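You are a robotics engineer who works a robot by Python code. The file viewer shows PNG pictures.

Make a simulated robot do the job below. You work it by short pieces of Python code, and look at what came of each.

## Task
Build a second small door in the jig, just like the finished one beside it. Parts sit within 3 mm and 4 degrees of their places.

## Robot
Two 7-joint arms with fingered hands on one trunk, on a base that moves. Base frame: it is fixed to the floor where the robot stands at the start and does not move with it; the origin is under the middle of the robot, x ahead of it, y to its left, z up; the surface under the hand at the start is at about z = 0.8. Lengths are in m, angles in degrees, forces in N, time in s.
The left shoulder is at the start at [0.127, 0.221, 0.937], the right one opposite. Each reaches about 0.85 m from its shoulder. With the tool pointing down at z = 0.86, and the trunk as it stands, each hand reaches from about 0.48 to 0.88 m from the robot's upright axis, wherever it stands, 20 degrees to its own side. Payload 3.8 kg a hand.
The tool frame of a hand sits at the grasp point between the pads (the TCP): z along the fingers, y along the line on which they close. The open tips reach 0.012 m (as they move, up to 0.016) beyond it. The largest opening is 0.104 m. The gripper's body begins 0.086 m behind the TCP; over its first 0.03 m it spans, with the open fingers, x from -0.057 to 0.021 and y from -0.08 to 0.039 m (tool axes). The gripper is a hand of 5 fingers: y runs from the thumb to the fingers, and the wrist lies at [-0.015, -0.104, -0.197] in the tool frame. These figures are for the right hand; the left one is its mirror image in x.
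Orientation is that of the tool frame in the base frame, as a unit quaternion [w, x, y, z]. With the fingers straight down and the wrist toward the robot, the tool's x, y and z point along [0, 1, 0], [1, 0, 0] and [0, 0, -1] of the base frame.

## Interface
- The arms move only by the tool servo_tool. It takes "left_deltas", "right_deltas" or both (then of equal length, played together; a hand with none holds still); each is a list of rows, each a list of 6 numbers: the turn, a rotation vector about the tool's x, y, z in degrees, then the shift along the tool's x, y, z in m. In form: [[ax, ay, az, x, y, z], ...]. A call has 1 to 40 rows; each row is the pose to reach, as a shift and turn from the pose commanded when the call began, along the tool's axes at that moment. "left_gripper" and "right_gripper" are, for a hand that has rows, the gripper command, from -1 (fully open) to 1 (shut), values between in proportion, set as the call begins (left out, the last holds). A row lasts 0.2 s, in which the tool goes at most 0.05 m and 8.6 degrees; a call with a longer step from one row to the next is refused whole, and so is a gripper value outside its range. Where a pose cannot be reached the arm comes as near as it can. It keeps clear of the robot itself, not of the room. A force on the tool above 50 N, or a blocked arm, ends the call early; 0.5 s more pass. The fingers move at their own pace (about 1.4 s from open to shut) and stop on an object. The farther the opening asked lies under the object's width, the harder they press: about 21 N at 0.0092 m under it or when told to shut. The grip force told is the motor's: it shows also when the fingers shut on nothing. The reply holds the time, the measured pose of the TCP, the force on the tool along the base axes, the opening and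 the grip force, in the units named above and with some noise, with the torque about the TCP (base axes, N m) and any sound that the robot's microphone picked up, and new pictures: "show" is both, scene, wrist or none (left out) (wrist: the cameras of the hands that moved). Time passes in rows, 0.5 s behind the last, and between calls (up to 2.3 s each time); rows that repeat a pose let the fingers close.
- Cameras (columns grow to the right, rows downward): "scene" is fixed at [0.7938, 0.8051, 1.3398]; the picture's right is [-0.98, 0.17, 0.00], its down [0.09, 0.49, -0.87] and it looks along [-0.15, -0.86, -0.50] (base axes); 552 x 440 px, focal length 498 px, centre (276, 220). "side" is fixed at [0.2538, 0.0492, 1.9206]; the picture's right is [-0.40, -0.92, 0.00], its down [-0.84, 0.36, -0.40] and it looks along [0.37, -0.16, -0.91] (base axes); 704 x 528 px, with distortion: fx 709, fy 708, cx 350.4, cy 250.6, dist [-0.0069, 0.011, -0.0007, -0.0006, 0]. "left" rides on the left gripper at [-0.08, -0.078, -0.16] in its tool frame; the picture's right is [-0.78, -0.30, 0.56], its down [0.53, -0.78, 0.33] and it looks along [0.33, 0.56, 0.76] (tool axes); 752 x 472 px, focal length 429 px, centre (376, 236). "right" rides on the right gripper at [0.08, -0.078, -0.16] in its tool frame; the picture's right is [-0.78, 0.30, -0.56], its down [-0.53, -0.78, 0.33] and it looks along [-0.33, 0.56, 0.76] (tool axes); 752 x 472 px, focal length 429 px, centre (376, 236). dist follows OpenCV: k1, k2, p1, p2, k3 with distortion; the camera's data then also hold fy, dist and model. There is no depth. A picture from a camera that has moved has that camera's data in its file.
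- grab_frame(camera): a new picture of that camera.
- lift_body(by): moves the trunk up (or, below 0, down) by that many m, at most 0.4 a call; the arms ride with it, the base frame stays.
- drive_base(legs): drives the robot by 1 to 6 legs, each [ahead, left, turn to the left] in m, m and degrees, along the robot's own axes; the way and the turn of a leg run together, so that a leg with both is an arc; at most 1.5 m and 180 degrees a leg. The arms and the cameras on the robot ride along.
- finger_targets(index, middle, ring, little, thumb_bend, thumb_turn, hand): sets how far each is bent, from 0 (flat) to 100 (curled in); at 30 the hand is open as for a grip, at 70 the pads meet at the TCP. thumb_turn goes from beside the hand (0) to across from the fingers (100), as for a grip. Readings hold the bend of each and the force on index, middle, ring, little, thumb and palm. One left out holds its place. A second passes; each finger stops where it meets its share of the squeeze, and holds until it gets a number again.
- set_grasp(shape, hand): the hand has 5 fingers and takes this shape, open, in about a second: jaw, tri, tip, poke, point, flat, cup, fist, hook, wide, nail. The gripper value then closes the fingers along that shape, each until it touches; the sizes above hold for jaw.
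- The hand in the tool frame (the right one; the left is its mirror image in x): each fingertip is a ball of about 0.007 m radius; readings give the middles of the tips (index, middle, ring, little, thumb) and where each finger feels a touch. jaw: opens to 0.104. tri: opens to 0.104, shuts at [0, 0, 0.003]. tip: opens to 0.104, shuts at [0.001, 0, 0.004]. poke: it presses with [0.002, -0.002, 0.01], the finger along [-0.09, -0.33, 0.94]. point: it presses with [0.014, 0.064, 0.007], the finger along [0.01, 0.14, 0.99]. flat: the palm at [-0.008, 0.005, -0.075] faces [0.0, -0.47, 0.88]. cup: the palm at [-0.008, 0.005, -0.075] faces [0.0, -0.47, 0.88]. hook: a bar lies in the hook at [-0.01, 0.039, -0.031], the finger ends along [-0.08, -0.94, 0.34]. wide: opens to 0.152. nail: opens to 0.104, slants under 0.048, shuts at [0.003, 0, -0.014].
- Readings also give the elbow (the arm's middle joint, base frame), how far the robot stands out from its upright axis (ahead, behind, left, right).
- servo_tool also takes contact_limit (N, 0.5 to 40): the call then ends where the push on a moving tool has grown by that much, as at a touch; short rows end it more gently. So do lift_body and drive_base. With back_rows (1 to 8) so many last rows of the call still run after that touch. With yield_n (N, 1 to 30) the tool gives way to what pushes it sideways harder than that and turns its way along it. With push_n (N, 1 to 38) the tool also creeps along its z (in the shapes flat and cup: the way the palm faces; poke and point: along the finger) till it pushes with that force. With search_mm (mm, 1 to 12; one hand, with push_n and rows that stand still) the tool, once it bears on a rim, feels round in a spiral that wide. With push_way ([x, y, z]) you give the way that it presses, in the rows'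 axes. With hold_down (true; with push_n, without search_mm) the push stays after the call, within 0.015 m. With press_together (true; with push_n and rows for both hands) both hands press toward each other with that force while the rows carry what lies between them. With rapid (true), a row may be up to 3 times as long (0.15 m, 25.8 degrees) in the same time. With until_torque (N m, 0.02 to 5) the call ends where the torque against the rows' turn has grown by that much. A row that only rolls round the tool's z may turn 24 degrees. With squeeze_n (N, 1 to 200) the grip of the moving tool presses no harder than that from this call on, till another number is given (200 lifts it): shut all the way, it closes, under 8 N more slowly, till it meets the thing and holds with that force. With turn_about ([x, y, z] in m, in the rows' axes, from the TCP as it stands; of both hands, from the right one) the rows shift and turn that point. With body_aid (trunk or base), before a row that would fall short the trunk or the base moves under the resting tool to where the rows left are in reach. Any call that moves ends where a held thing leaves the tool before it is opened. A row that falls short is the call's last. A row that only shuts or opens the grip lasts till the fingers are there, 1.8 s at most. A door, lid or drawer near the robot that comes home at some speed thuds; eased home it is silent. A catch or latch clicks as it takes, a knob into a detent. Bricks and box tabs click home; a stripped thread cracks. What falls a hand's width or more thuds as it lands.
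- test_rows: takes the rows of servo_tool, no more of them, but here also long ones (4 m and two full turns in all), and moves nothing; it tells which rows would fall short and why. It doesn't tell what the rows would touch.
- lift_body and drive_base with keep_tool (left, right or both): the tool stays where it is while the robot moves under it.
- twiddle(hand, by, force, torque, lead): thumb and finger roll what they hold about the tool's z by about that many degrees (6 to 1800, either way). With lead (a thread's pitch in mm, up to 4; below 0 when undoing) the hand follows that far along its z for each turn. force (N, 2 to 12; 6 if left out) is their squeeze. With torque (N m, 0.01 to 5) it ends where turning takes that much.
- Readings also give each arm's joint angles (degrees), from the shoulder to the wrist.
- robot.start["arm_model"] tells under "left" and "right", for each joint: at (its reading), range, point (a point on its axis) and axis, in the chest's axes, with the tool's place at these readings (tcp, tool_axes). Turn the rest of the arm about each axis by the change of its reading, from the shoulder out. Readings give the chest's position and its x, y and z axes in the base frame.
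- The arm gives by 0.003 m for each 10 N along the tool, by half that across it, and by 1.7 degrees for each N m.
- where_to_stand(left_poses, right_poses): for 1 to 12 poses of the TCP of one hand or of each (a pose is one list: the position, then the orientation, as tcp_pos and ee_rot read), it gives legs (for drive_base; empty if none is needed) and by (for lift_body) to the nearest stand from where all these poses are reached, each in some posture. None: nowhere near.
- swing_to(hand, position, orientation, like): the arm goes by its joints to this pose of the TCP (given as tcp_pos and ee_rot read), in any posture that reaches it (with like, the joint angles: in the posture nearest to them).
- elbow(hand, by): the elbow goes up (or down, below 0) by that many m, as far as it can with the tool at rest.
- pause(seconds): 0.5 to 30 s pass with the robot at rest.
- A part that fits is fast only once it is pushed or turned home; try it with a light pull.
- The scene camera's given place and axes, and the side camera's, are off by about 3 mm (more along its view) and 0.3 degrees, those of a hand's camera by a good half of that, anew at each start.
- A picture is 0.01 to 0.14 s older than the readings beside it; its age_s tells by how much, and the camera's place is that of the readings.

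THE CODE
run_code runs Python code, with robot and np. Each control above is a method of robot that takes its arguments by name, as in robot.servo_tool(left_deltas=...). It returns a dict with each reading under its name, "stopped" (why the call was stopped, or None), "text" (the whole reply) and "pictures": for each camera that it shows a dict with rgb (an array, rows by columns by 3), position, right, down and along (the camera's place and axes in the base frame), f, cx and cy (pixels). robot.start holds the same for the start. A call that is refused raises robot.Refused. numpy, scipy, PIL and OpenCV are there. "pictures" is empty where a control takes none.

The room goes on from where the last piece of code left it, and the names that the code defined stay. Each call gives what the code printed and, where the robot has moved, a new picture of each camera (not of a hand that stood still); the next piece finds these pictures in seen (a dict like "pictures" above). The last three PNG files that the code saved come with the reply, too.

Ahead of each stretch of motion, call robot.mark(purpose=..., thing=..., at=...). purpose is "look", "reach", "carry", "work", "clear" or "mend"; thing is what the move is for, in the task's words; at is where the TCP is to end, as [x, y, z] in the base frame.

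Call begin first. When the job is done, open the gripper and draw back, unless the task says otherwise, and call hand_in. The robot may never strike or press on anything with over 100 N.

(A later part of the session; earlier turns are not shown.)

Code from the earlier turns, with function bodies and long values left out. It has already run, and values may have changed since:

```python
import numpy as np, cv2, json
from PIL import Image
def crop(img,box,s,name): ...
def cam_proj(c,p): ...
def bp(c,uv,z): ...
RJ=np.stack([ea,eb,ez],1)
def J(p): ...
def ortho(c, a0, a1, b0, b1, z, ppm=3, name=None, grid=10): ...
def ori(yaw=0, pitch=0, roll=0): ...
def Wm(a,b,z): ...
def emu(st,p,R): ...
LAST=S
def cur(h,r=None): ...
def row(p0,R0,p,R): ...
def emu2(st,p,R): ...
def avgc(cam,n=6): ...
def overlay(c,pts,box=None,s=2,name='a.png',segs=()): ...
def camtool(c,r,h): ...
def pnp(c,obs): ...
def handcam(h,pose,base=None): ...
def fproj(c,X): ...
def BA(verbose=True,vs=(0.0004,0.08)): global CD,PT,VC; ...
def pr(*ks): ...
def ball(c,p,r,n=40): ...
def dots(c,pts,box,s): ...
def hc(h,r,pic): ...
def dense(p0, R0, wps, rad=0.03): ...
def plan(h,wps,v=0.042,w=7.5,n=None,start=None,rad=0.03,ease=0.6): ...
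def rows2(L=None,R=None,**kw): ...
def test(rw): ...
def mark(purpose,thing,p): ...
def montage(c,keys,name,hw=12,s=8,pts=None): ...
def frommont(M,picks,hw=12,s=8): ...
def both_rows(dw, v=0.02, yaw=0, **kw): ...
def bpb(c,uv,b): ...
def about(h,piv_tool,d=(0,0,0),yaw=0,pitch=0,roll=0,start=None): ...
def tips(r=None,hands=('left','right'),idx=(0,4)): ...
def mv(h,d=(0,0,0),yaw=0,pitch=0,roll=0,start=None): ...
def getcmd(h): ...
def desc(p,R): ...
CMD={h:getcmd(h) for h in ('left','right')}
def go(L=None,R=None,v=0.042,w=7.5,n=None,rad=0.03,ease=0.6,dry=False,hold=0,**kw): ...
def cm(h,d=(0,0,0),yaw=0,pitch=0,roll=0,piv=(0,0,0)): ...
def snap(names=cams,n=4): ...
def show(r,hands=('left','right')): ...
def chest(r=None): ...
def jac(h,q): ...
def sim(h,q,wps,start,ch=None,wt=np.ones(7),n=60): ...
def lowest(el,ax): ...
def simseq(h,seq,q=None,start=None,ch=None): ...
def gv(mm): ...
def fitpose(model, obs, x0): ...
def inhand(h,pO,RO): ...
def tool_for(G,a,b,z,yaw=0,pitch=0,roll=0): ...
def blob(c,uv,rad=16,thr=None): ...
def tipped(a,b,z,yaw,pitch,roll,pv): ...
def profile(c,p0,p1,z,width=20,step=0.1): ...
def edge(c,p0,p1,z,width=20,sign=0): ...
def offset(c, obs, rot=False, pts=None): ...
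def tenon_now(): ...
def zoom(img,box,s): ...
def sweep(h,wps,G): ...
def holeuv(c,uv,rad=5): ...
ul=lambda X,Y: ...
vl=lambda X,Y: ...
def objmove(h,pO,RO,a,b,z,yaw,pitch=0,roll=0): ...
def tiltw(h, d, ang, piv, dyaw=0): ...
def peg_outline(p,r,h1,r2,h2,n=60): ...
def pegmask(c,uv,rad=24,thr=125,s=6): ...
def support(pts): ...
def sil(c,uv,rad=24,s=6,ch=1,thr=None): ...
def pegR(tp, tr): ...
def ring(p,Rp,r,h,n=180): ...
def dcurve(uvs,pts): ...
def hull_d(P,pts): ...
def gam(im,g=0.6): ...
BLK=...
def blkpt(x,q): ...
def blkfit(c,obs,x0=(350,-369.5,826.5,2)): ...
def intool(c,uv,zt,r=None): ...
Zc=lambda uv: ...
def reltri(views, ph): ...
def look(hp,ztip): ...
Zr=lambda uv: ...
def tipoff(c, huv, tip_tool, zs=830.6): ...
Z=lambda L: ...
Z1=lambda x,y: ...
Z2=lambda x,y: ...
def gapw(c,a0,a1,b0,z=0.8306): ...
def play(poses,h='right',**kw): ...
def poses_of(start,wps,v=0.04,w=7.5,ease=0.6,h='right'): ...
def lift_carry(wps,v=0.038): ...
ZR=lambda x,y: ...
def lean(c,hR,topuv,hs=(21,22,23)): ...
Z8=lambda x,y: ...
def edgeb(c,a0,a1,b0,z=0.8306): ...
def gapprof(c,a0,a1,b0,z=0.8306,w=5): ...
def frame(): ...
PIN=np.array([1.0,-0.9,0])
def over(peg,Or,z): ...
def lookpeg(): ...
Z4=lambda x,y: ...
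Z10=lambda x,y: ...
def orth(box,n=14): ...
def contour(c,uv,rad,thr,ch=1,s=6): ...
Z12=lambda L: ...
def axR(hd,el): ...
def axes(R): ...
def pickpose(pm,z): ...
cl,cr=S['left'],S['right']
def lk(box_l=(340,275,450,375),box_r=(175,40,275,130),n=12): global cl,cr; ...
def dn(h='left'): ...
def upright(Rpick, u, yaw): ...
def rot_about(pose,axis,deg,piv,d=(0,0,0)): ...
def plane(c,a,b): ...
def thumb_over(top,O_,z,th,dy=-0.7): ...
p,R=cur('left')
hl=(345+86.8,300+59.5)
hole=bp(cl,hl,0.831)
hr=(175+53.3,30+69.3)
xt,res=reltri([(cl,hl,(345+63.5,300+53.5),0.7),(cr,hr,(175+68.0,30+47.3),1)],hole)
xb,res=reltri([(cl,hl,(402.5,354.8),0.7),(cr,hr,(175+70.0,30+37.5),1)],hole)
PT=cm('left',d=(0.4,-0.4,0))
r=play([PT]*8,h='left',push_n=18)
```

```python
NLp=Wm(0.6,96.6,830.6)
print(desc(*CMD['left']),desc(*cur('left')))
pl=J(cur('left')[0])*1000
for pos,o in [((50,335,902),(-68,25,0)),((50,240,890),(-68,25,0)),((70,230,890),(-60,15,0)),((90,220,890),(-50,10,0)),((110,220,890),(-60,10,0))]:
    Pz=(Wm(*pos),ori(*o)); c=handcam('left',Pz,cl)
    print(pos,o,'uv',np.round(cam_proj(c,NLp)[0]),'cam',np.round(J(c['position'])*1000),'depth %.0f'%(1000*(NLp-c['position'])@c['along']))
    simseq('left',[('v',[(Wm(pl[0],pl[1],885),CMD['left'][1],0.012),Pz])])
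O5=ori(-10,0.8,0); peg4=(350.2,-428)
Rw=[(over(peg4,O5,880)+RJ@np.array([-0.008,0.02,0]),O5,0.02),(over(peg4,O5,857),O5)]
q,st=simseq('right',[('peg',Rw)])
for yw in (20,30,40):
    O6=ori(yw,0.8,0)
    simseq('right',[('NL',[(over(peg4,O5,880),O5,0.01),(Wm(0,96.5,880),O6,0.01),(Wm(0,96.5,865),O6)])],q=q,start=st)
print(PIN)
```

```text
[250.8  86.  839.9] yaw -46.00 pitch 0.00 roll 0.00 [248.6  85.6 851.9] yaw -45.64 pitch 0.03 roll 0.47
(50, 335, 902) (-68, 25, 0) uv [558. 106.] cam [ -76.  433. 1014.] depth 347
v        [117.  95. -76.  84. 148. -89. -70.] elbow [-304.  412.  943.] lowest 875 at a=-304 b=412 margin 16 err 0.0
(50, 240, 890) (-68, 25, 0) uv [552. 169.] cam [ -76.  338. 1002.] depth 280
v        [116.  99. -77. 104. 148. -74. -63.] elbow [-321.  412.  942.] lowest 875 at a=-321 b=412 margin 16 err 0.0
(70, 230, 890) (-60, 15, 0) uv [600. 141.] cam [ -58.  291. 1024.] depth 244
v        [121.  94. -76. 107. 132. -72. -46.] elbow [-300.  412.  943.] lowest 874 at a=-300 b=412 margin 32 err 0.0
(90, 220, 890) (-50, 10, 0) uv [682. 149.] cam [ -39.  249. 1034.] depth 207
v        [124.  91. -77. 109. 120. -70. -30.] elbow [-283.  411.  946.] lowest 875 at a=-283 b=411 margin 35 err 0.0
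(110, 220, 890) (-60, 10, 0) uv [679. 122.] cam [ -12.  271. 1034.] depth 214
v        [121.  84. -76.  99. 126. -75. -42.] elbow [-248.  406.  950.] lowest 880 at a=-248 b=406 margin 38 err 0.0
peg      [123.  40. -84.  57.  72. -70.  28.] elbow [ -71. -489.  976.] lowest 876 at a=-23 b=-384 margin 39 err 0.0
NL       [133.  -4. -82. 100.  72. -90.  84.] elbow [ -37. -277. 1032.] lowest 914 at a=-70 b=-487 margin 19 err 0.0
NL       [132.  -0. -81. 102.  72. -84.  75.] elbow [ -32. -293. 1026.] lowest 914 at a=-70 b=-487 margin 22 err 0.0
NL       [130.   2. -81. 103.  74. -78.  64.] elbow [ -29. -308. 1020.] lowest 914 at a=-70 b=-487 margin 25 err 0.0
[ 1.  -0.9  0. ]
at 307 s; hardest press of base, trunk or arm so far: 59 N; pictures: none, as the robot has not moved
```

```python
p0,R0=CMD['left']; sh=np.array([-2.3,3.2,0])*0.00018
Lw2=[(p0+sh+[0,0,0.008],R0,0.002),(p0+sh+[0,0,0.045],R0,0.014),(Wm(70,240,892),ori(-62,15,0))]
go(L=Lw2,R=Rw,dry=True)
mark('reach','fourth peg',Rw[-1][0])
r=go(L=Lw2,R=Rw,right_gripper=gv(18))
c=hc('right',LAST,avgc('right',12)); crop(gam(c['rgb'],0.75),(140,160,400,380),4,'z.png'); crop(gam(c['rgb'],0.75),(300,290,390,360),10,'z2.png')
print(BLK)
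for k in BLK: print(k,np.round(cam_proj(c,Wm(*blkpt((348,-368,827.5,2),BLK[k])))[0],1))
```

```text
every row is in reach [16, 16]
t 310.8 stopped None
  left [ 69.7 240.7 893. ] yaw -62.1 pitch 15.1 roll 0.0 F [0.8 0.4 0.2] M [ 0.   -0.02  0.01] open 0.0197 ff [0.1, 0.0, 0.0, 0.0, 0.1, 0.0] q [115.  94. -72. 104. 134. -74. -50.]
  right [ 350.7 -429.3  858.4] yaw -9.7 pitch 0.7 roll 0.0 F [0.3 0.3 0.5] M [-0.02 -0.   -0.03] open 0.0168 ff [0.0, 0.0, 0.0, 0.0, 0.1, 0.1] q [121.  40. -80.  57.  70. -71.  27.]
   ["left joints allow a turn about the tool's z of: [70.0, -130.0]", "right joints allow a turn about the tool's z of: [60.0, -40.0]", 'hardest press of base, trunk or arm so far: 59 N', 'stops so far: 1']
   elbows [[-296.0, 411.0, 950.0], [-72.0, -488.0, 974.0]]
{'FL': (16, 80, 0), 'NL': (-16, 80, 0), 'FR': (16, -80, 0), 'NR': (-16, -80, 0), 'FLb': (16, 80, -20), 'NLb': (-16, 80, -20), 'NRb': (-16, -80, -20), 't1': (0, 60, 10.8), 't2': (0, 20, 10.8), 't3': (0, -20, 10.8), 't4': (0, -60, 10.8), 'h1': (0, 60, 0), 'h2': (0, 20, 0), 'h3': (0, -20, 0), 'h4': (0, -60, 0)}
FL [ 13.8 187.7]
NL [-36.4 264.1]
FR [366.8 310.2]
NR [358.3 370.4]
FLb [ 17.5 208.6]
NLb [-27.6 279.8]
NRb [338.7 374.4]
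t1 [ 54.2 234. ]
t2 [169.2 270.5]
t3 [262.7 300.3]
t4 [340.2 325. ]
h1 [ 54.3 243.9]
h2 [164.1 277.8]
h3 [254.2 305.7]
h4 [329.5 329. ]
at 311 s; hardest press of base, trunk or arm so far: 59 N; pictures: scene, right, left, side, z.png, z2.png
```

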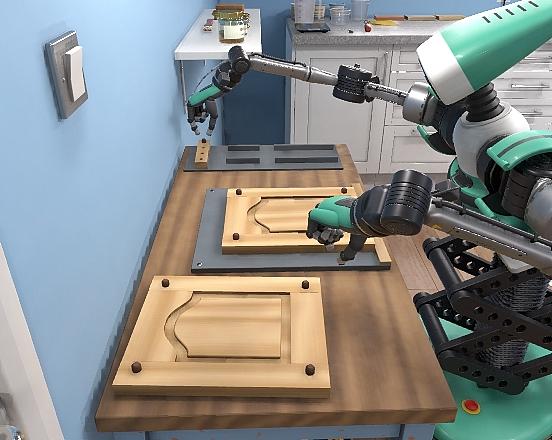

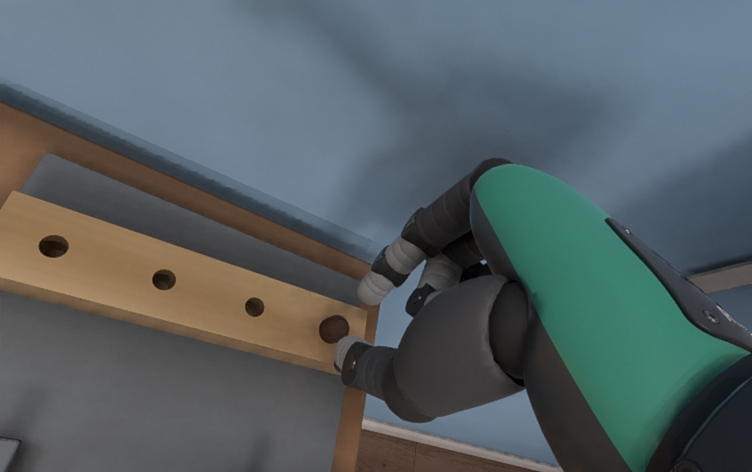

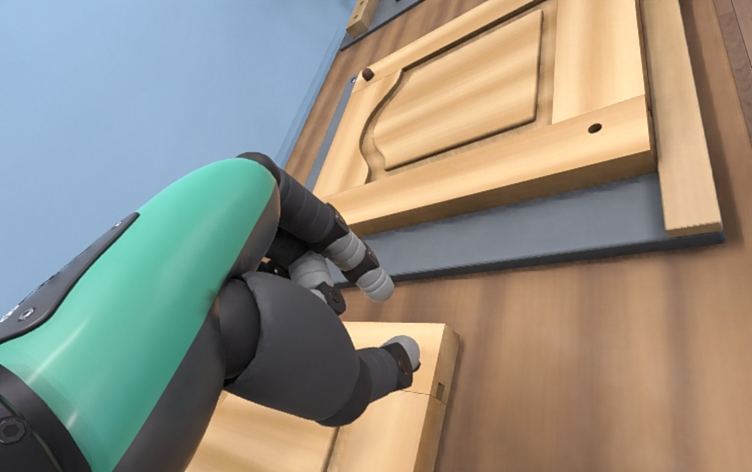

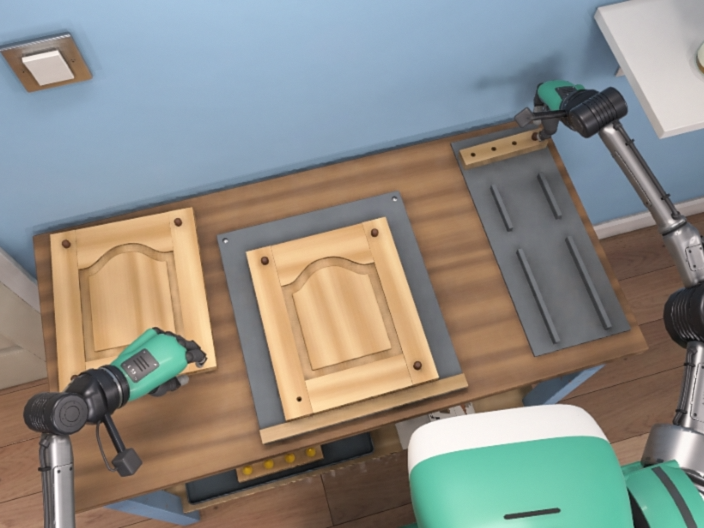

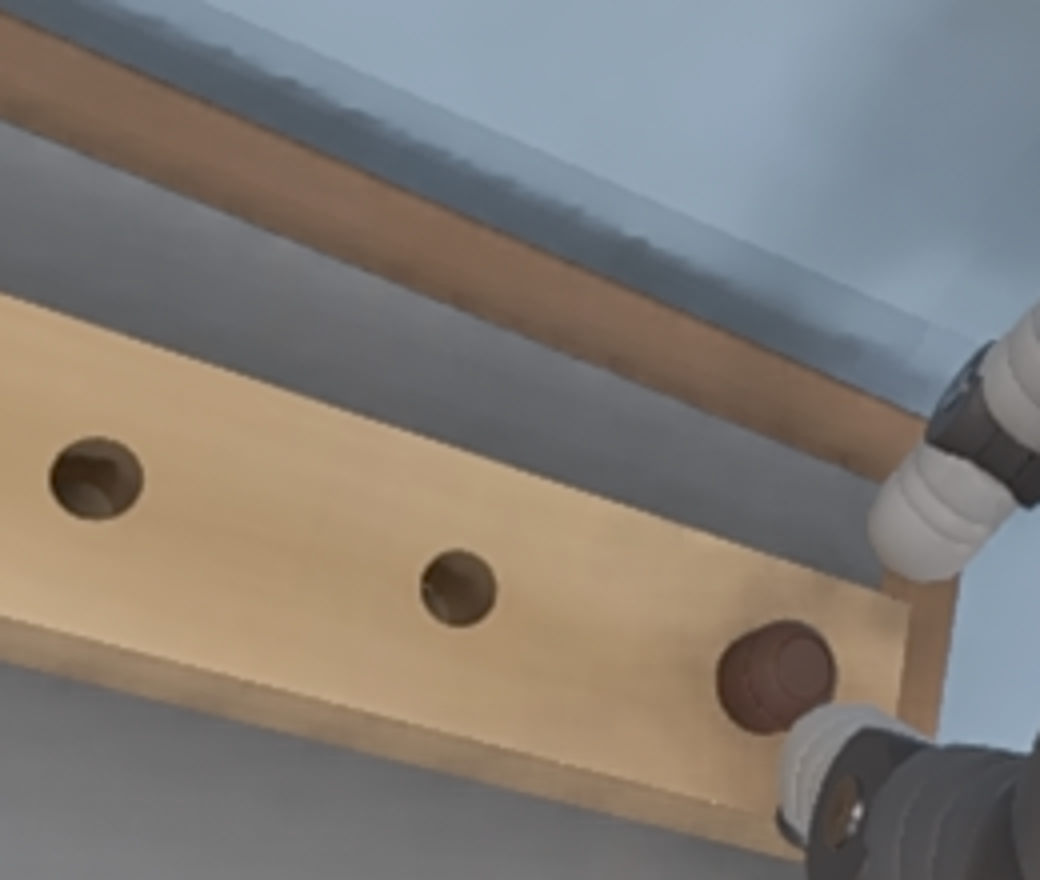

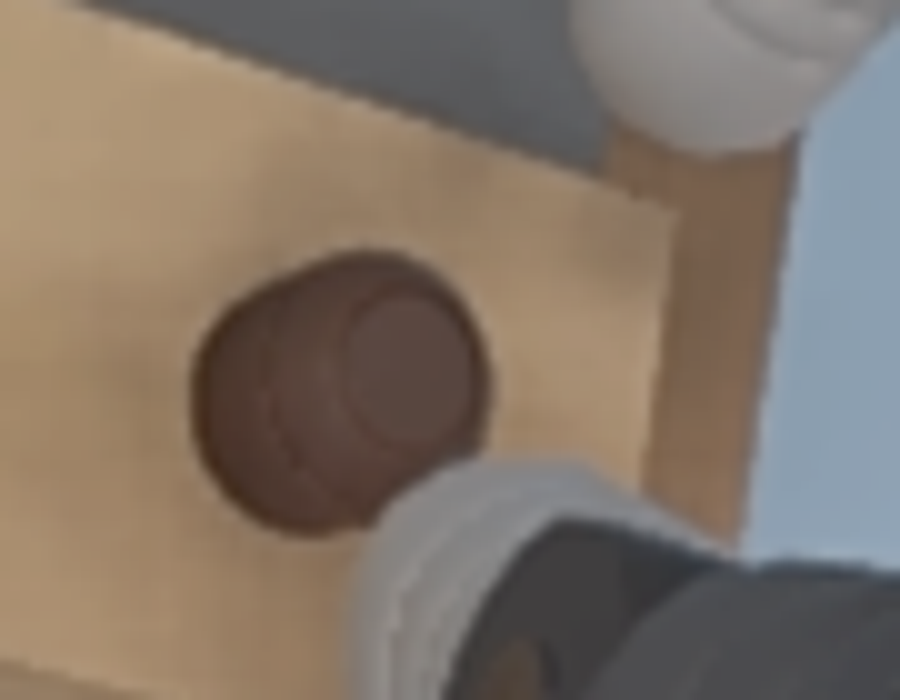

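```python
g=cv2.cvtColor(c['rgb'],cv2.COLOR_RGB2GRAY).astype(float)
sub=g[226:266,28:80]; m=sub<(np.median(sub)+sub.min())/2+8; yy,xx=np.nonzero(m); h1=(28+xx.mean()+0.5,226+yy.mean()+0.5); print(h1)
x=blkfit(c,{'h1':h1,'h2':(140+96.5/4,160+478/4),'h3':(140+458.5/4,160+588/4),'t4':(341.0,327.0),'FR':(367.9,311.3)},x0=(348,-368,827.5,2))
print(desc(*cur('right')),desc(*CMD['right']))
S=frame()
cl=hc('left',LAST,avgc('left',12)); Image.fromarray(gam(ortho(cl,-40,60,40,140,0.8306,9,grid=10),0.8)).save('z.png')
Image.fromarray(ortho(S,-60,300,-160,480,0.8306,2,grid=0)).save('z2.png')
```

```text
(np.float64(53.61047619047619), np.float64(246.39523809523808))
block [ 347.01 -368.27  828.28    2.14] res [-0.  -0.3 -0.   0.3  0.1  0.4  0.1 -0.5 -0.2  0.1] pegs [[344.8, -308.3, 828.3], [346.3, -348.3, 828.3], [347.8, -388.3, 828.3], [349.3, -428.2, 828.3]]
[ 350.7 -429.3  858.4] yaw -9.66 pitch 0.73 roll 0.03 [ 350.9 -429.1  857. ] yaw -10.00 pitch 0.80 roll 0.00
gaps FL 0.07 NL 0.13 NR 0.17 | left edge [123.88, 123.9, 123.99] right edge [-121.39, -121.3, -121.2]
at 311 s; hardest press of base, trunk or arm so far: 59 N; pictures: z.png, z2.png
```

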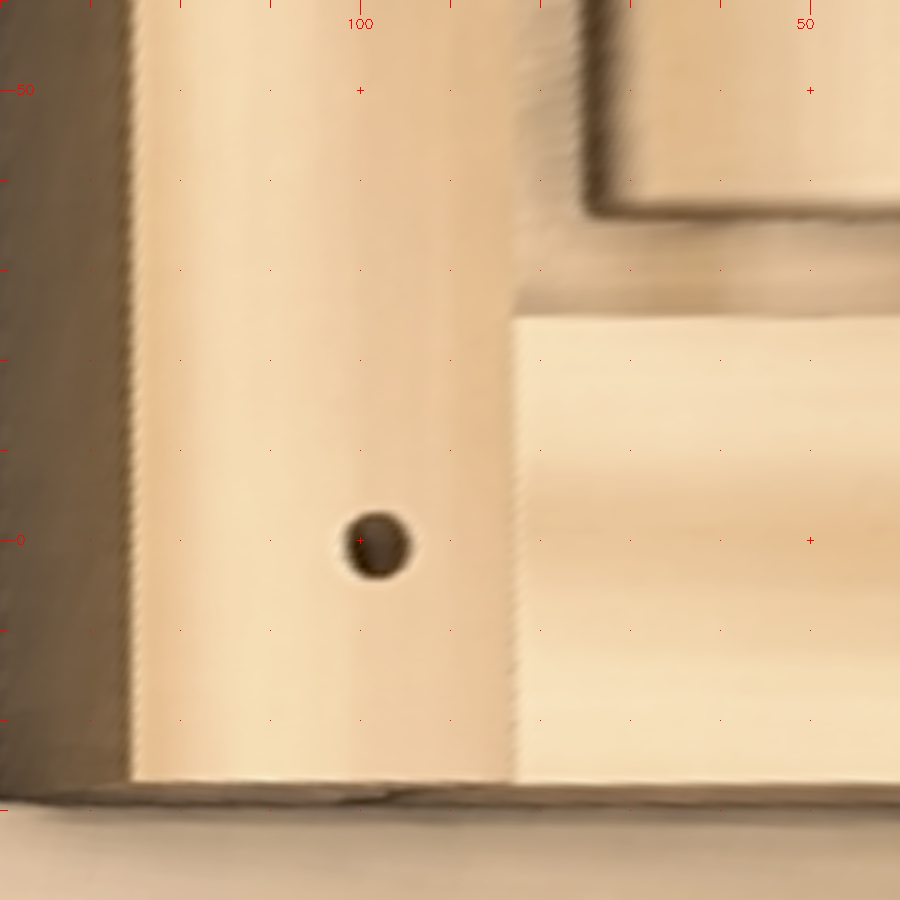

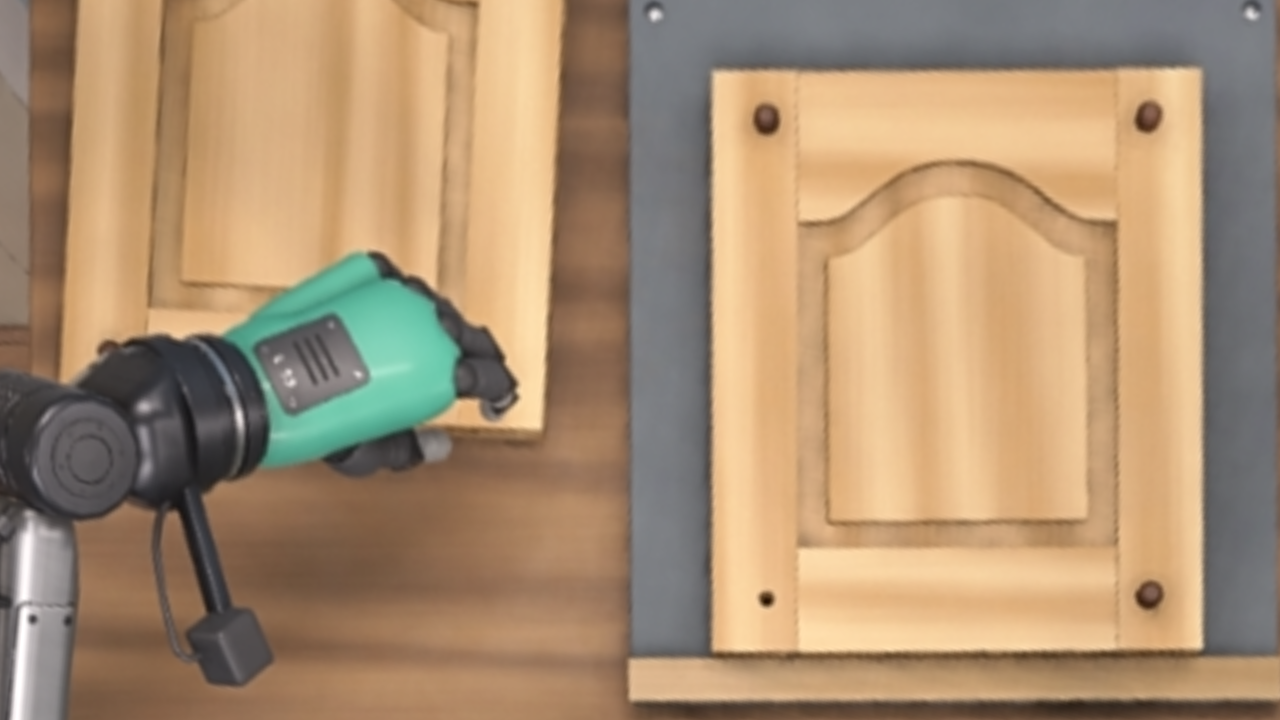

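```python
peg4=(349.4,-428.1)
ps=[(over(peg4,O5,z),O5) for z in (852,846,842,840,839.6)]
mark('reach','fourth peg',ps[-1][0])
r=play(ps); c=lookpeg(); tips(hands=('right',))
```

```text
t 312.3 stopped None
  right [ 349.3 -428.7  839.4] yaw -9.8 pitch 0.7 roll -0.1 F [-0.2 -0.   0.3] M [0.   0.06 0.  ] open 0.0168 ff [0.0, 0.0, 0.0, 0.1, 0.1, 0.0] q [120.  42. -83.  60.  70. -69.  29.]
   ["right joints allow a turn about the tool's z of: [60.0, -50.0]", 'hardest press of base, trunk or arm so far: 59 N', 'stops so far: 1']
   elbows [[-297.0, 412.0, 948.0], [-73.0, -497.0, 968.0]]
    right 0 tip [ 365.2 -430.8  836.2] touch None bend 63.0
    right 4 tip [ 332.4 -426.   836.1] touch None bend 64.0
at 312 s; hardest press of base, trunk or arm so far: 59 N; pictures: scene, right, side, z.png, z2.png
```

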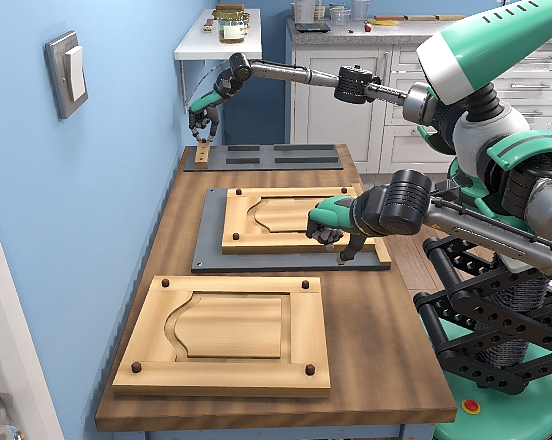

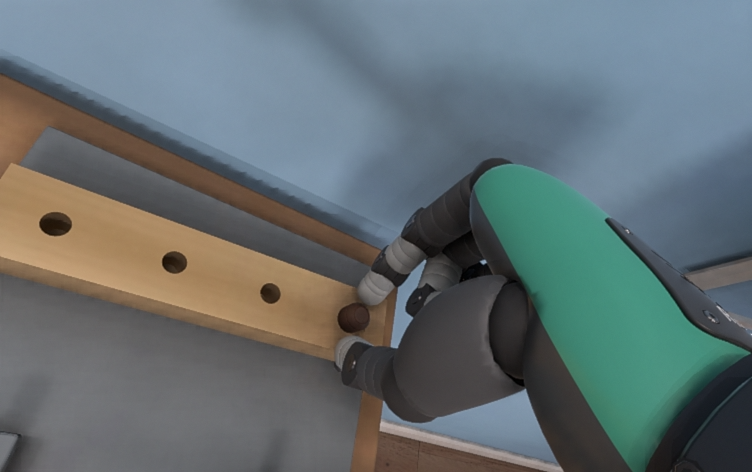

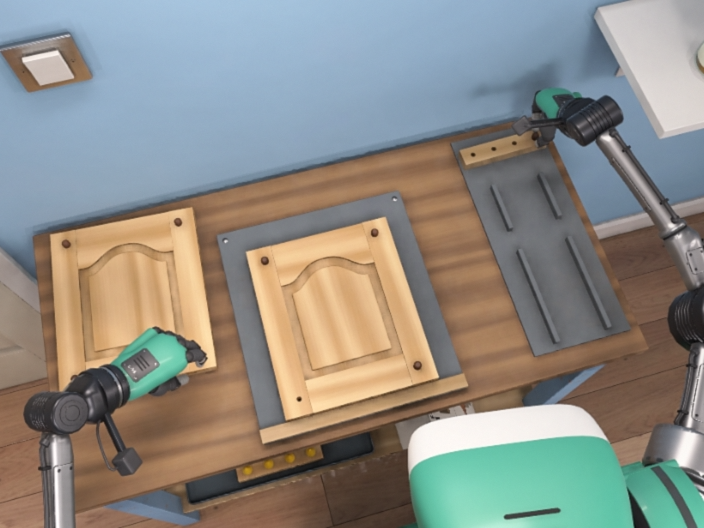

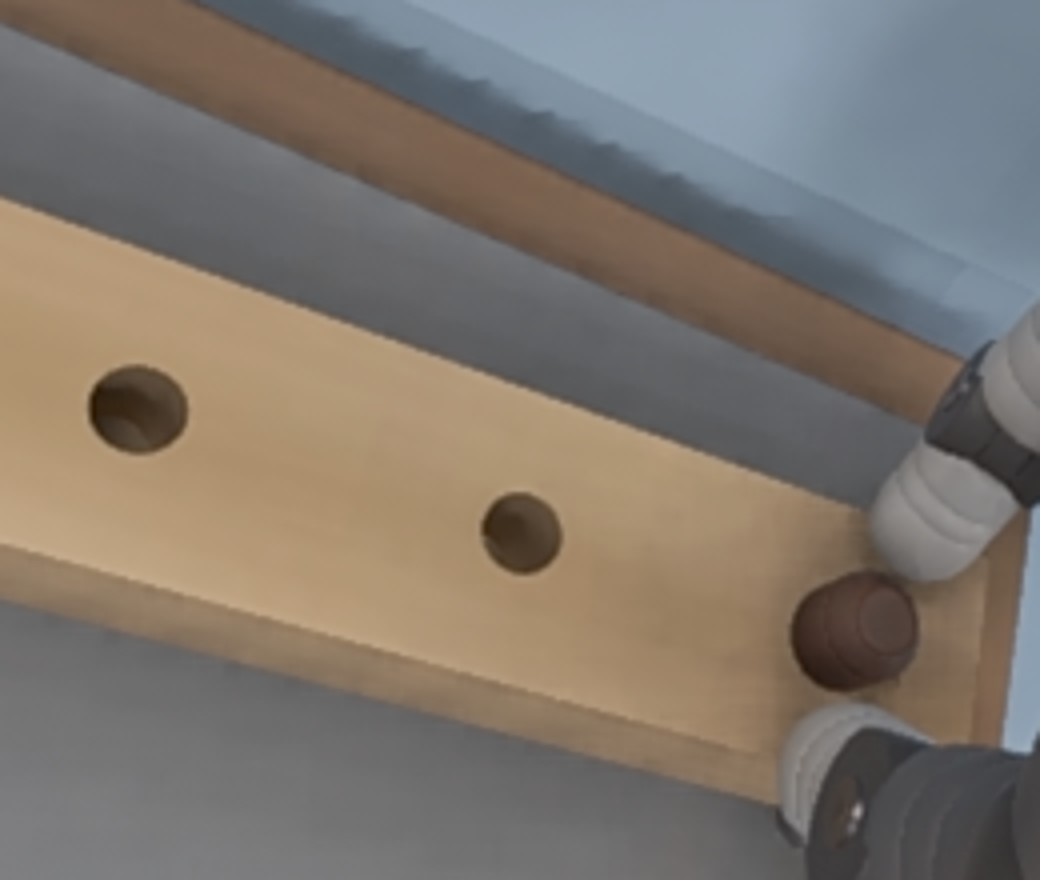

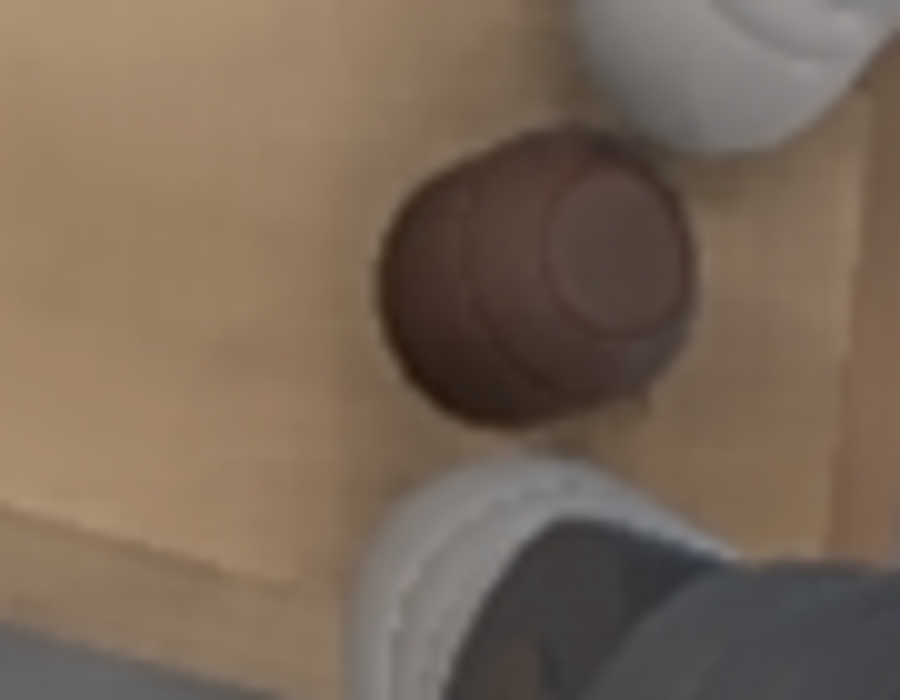

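```python
x=blkfit(c,{'h2':(140+138/4,160+409/4),'h3':(140+521/4,160+533/4),'t4':(361.8,315.0),'h1':(55.8,224.3)},x0=(347,-368,828,2))
p,R=cur('right'); t=Wm(*blkpt(x,BLK['t4'])); print('top in tool',np.round(R.T@(t-p)*1000,2))
for z in (0,0.5,1,1.5): print(z,np.round(intool(c,(361.8,315.0),z),2),np.round(intool(c,(363,317),z),2))
print(LAST['right_fingertips'])
```

```text
block [ 347.79 -367.53  827.26    2.06] res [ 0.1  0.3  0.2  0.4 -0.2 -0.4 -0.  -0.3] pegs [[345.6, -307.6, 827.3], [347.1, -347.5, 827.3], [348.5, -387.5, 827.3], [349.9, -427.5, 827.3]]
top in tool [1.29 0.39 1.34]
0 [ 1.79 -0.38  0.  ] [ 0.9  -0.92  0.  ]
0.5 [ 1.55 -0.14  0.5 ] [ 0.66 -0.68  0.5 ]
1 [1.31 0.1  1.  ] [ 0.41 -0.44  1.  ]
1.5 [1.07 0.34 1.5 ] [ 0.16 -0.2   1.5 ]
[[0.0006, 0.016, 0.0034], [-0.0095, -0.0038, -0.0473], [-0.0254, -0.0078, -0.0558], [-0.036, -0.0078, -0.0624], [-0.0002, -0.0172, 0.0031]]
at 312 s; hardest press of base, trunk or arm so far: 59 N; pictures: none, as the robot has not moved
```

```python
r=robot.servo_tool(right_deltas=[[0,0,0,0.0006,0.0009,0]]*5,right_gripper=gv(10.5),squeeze_n=1.5,push_n=4.5); show(r,['right'])
CMD['right']=getcmd('right'); print(desc(*CMD['right'])); tips(hands=('right',)); c=lookpeg()
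```

```text
t 313.9 stopped None
  right [ 350.9 -429.2  837.4] yaw -9.7 pitch 0.8 roll 0.3 F [-0.3 -0.3  5.1] M [ 0.02  0.09 -0.01] open 0.0131 ff [1.0, 0.0, 0.1, 0.1, 4.6, 0.0] q [120.  41. -82.  59.  70. -68.  29.]
   ["right joints allow a turn about the tool's z of: [60.0, -50.0]", 'hardest press of base, trunk or arm so far: 59 N', 'stops so far: 1']
   elbows [[-296.0, 416.0, 949.0], [-71.0, -492.0, 968.0]]
[ 350.7 -428.9  834.9] yaw -10.00 pitch 0.80 roll -0.00
    right 0 tip [ 364.3 -430.3  834.1] touch [ 357.9 -430.1  832.9] bend 65.0
    right 4 tip [ 337.7 -427.   834.1] touch [ 338.8 -424.4  826.9] bend 65.0
at 314 s; hardest press of base, trunk or arm so far: 59 N; pictures: scene, right, side, z.png, z2.png
```

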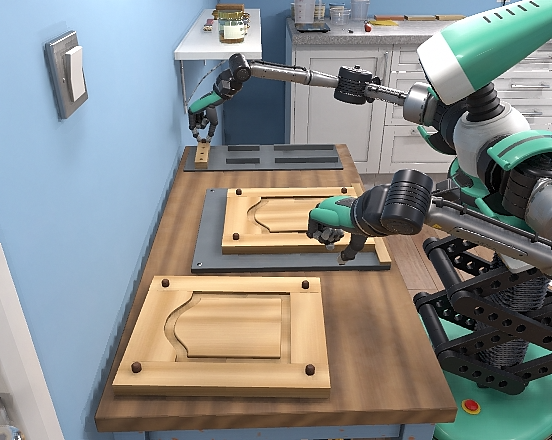

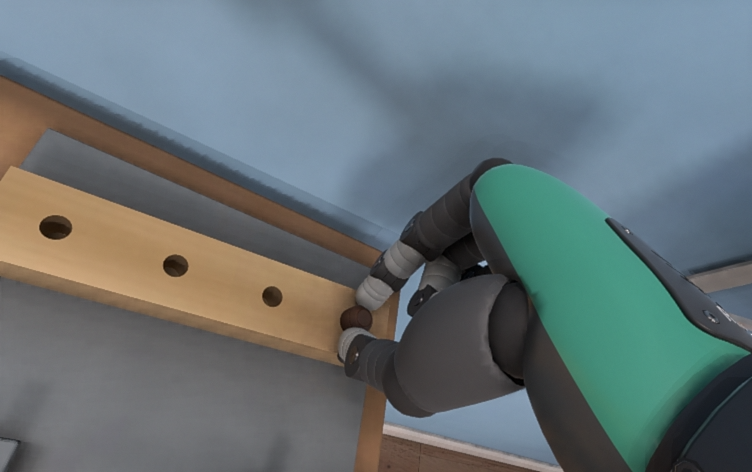

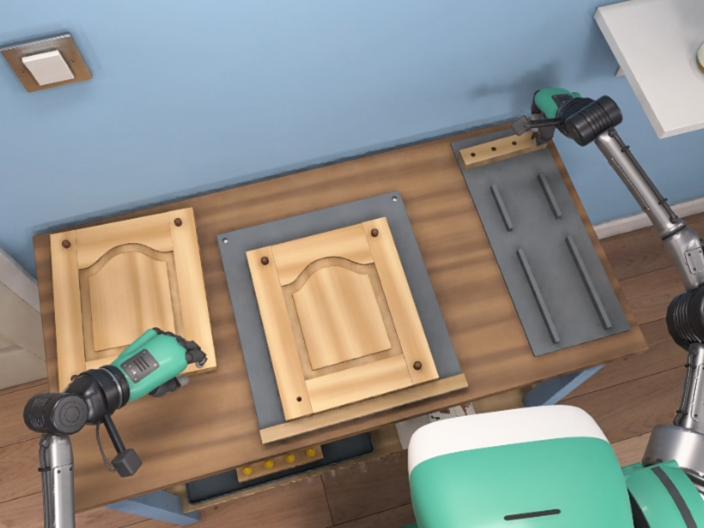

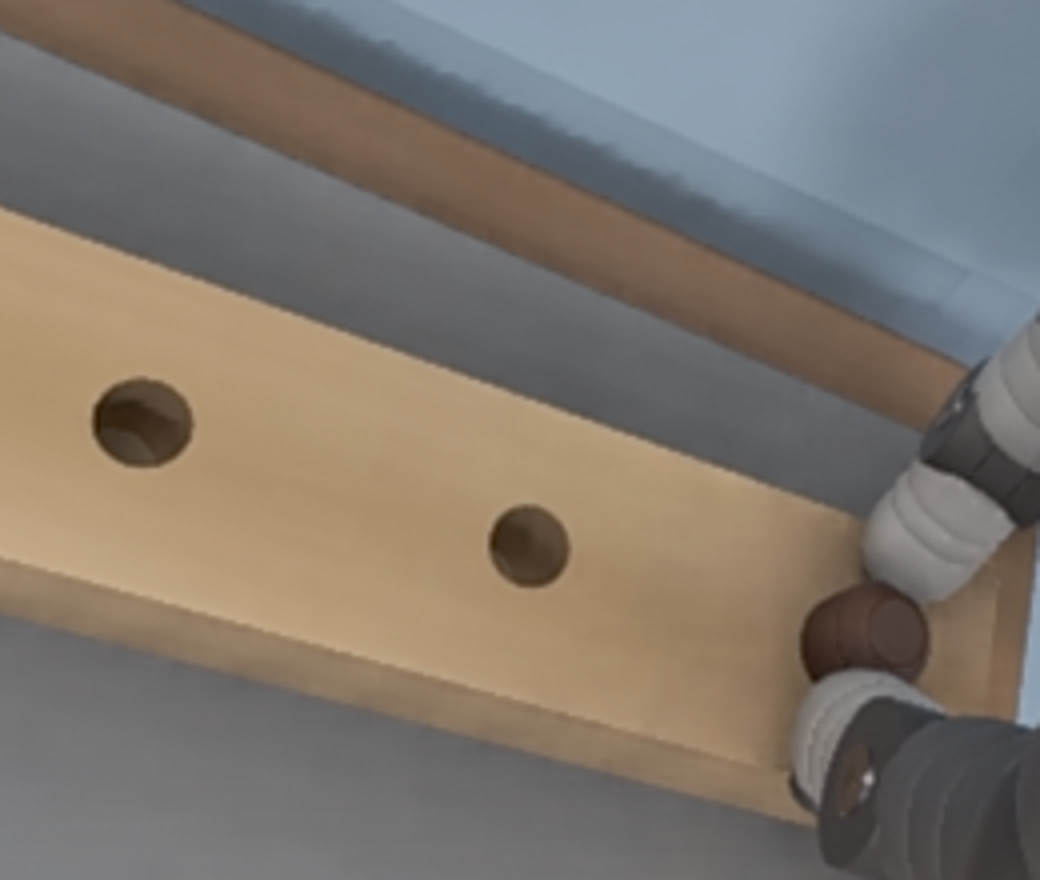

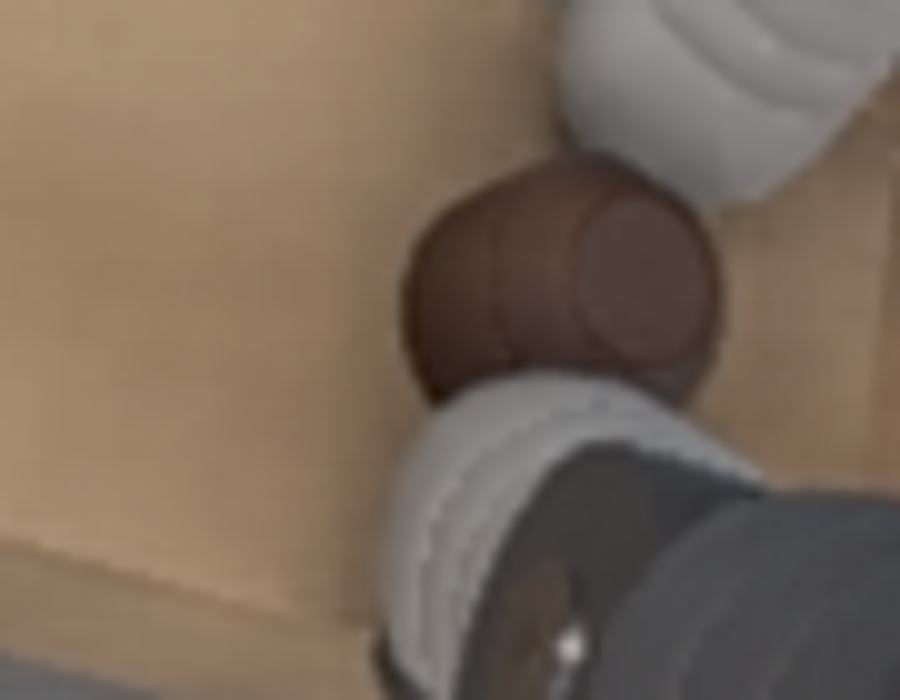

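```python
O6=ori(30,0.8,0); hN=(0.6,96.6)
ps=lift_carry([(over(hN,O6,877),O6,0.008),(over(hN,O6,865),O6)])
print(len(ps),robot.test_rows(right_deltas=[row(*CMD['right'],*x) for x in ps])['text'].split('\n')[0])
mark('carry','fourth peg',ps[-1][0])
r=play(ps,right_gripper=1,squeeze_n=1.5); tips(hands=('right',))
def lk2(n=10):
    global cl,cr,ul
    cr=hc('right',LAST,avgc('right',n)); cl=hc('left',LAST,avgc('left',n))
    crop(gam(cr['rgb'],0.75),(300,290,390,360),12,'z.png')
    crop(gam(cl['rgb'],0.75),(560,75,630,145),14,'z2.png')
lk2()
```

```text
26 every row is in reach
t 319.6 stopped None
  right [  2.3  95.4 865.2] yaw 30.0 pitch 0.6 roll 0.1 F [ 0.7 -0.2  0.4] M [-0.01 -0.01  0.  ] open 0.0099 ff [1.1, 0.0, 0.0, 0.0, 1.1, 0.1] q [130.  -0. -80. 102.  71. -85.  74.]
   ["right joints allow a turn about the tool's z of: [70.0, -140.0]", 'hardest press of base, trunk or arm so far: 59 N', 'stops so far: 1']
   elbows [[-294.0, 412.0, 947.0], [-29.0, -294.0, 1020.0]]
    right 0 tip [ 12.1 102.6 860.9] touch [  8.   99.2 859.7] bend 65.0
    right 4 tip [ -8.   88.1 861.9] touch [ -3.2  92.3 859.8] bend 66.0
at 320 s; hardest press of base, trunk or arm so far: 59 N; pictures: scene, right, side, z.png, z2.png
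```

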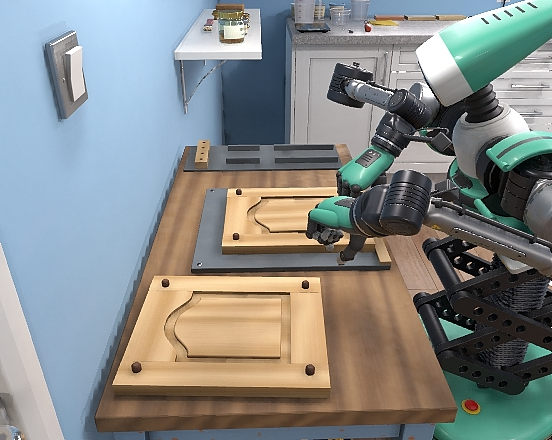

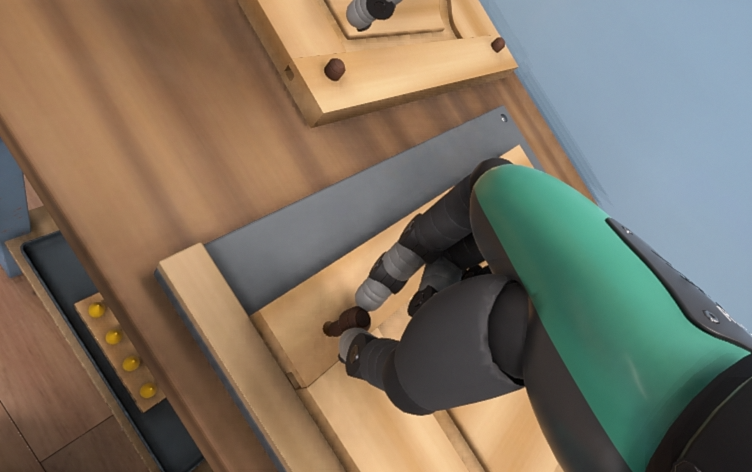

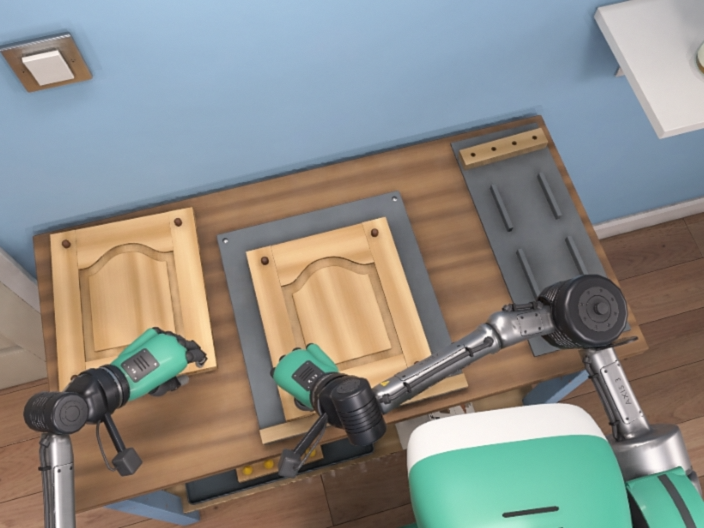

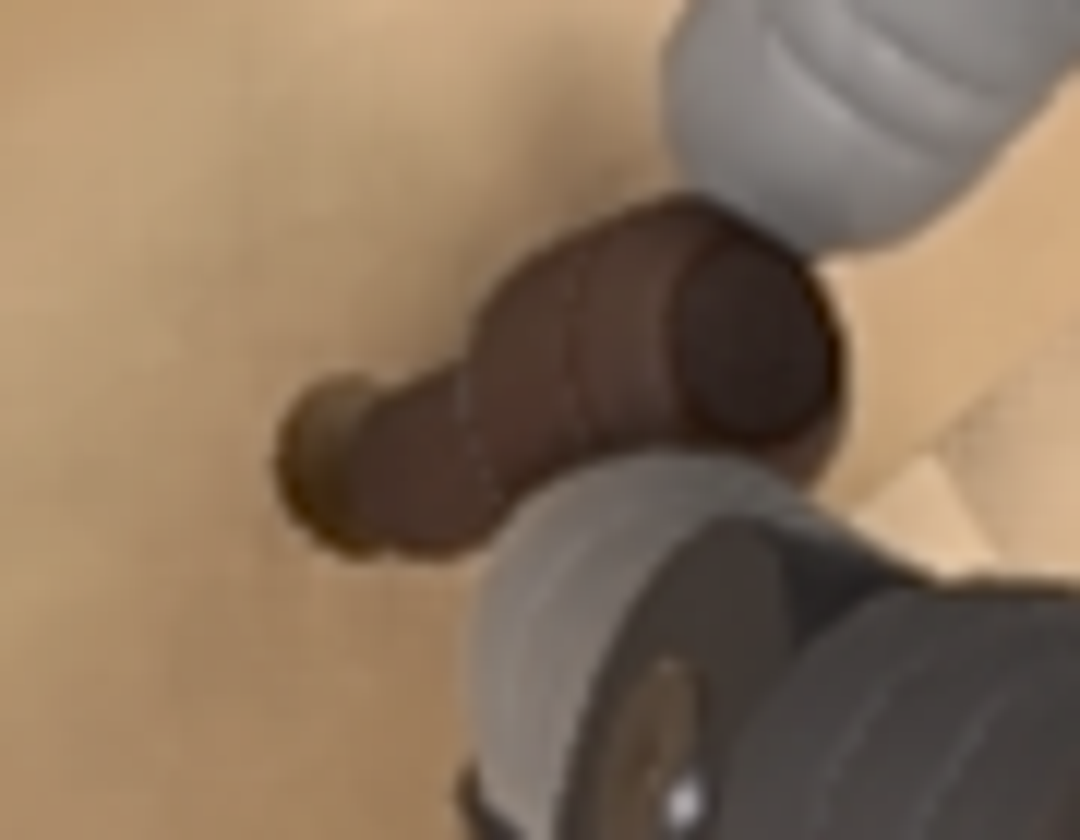

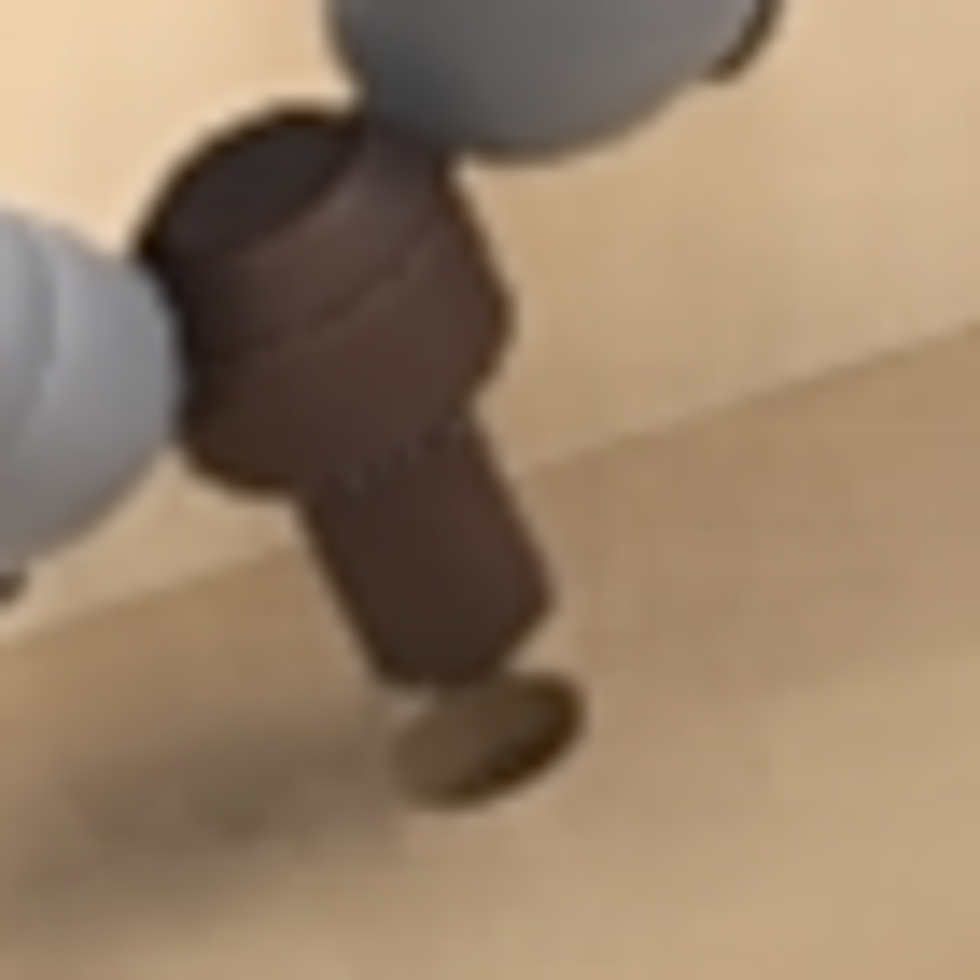

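```python
ph=Wm(0.6,96.6,830.6)
hR=(329.3,328.75); hL=(594.9,127.9)
xe,res=reltri([(cr,hR,(335.2,329.5),1),(cl,hL,(593.1,120.0),1)],ph); print('end - hole',np.round(xe,2),res)
xt,res=reltri([(cr,hR,(363.1,318.3),1),(cl,hL,(578.2,88.2),1)],ph); print('top - hole',np.round(xt,2),res, 'len',np.linalg.norm(xt-xe),'lean',np.round(np.degrees(np.arctan((xt-xe)[:2]/(xt-xe)[2])),1))
print(desc(*cur('right')),desc(*CMD['right']),np.round(J(bp(cr,hR,0.8306))*1000,2))
```

```text
end - hole [-0.46 -1.3   5.3 ] [-0.19  0.06 -0.21 -0.08]
top - hole [-0.22 -0.98 31.26] [-0.67  0.23 -0.76 -0.31] len 25.96501969053538 lean [0.5 0.7]
[  2.3  95.4 865.2] yaw 30.02 pitch 0.60 roll 0.13 [  1.9  96.2 865. ] yaw 30.00 pitch 0.80 roll 0.00 [  2.93  95.67 830.6 ]
at 320 s; hardest press of base, trunk or arm so far: 59 N; pictures: none, as the robot has not moved
```

```python
ps=[cm('right',d=d) for d in [(0.25,0.7,-1.4),(0.45,1.2,-2.8),(0.45,1.3,-3.5),(0.45,1.3,-3.6)]]
mark('carry','fourth peg',ps[-1][0])
r=play(ps); lk2()
```

```text
t 320.6 stopped None
  right [  1.9  97.  862.2] yaw 30.0 pitch 0.8 roll 0.1 F [-0.   0.3  0.4] M [-0.02  0.01  0.01] open 0.0109 ff [1.3, 0.0, 0.1, 0.0, 1.1, 0.0] q [130.  -1. -81. 102.  71. -85.  75.]
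   ["right joints allow a turn about the tool's z of: [60.0, -140.0]", 'hardest press of base, trunk or arm so far: 59 N', 'stops so far: 1']
   elbows [[-294.0, 412.0, 947.0], [-27.0, -290.0, 1019.0]]
at 321 s; hardest press of base, trunk or arm so far: 59 N; pictures: scene, side, z.png, z2.png
```

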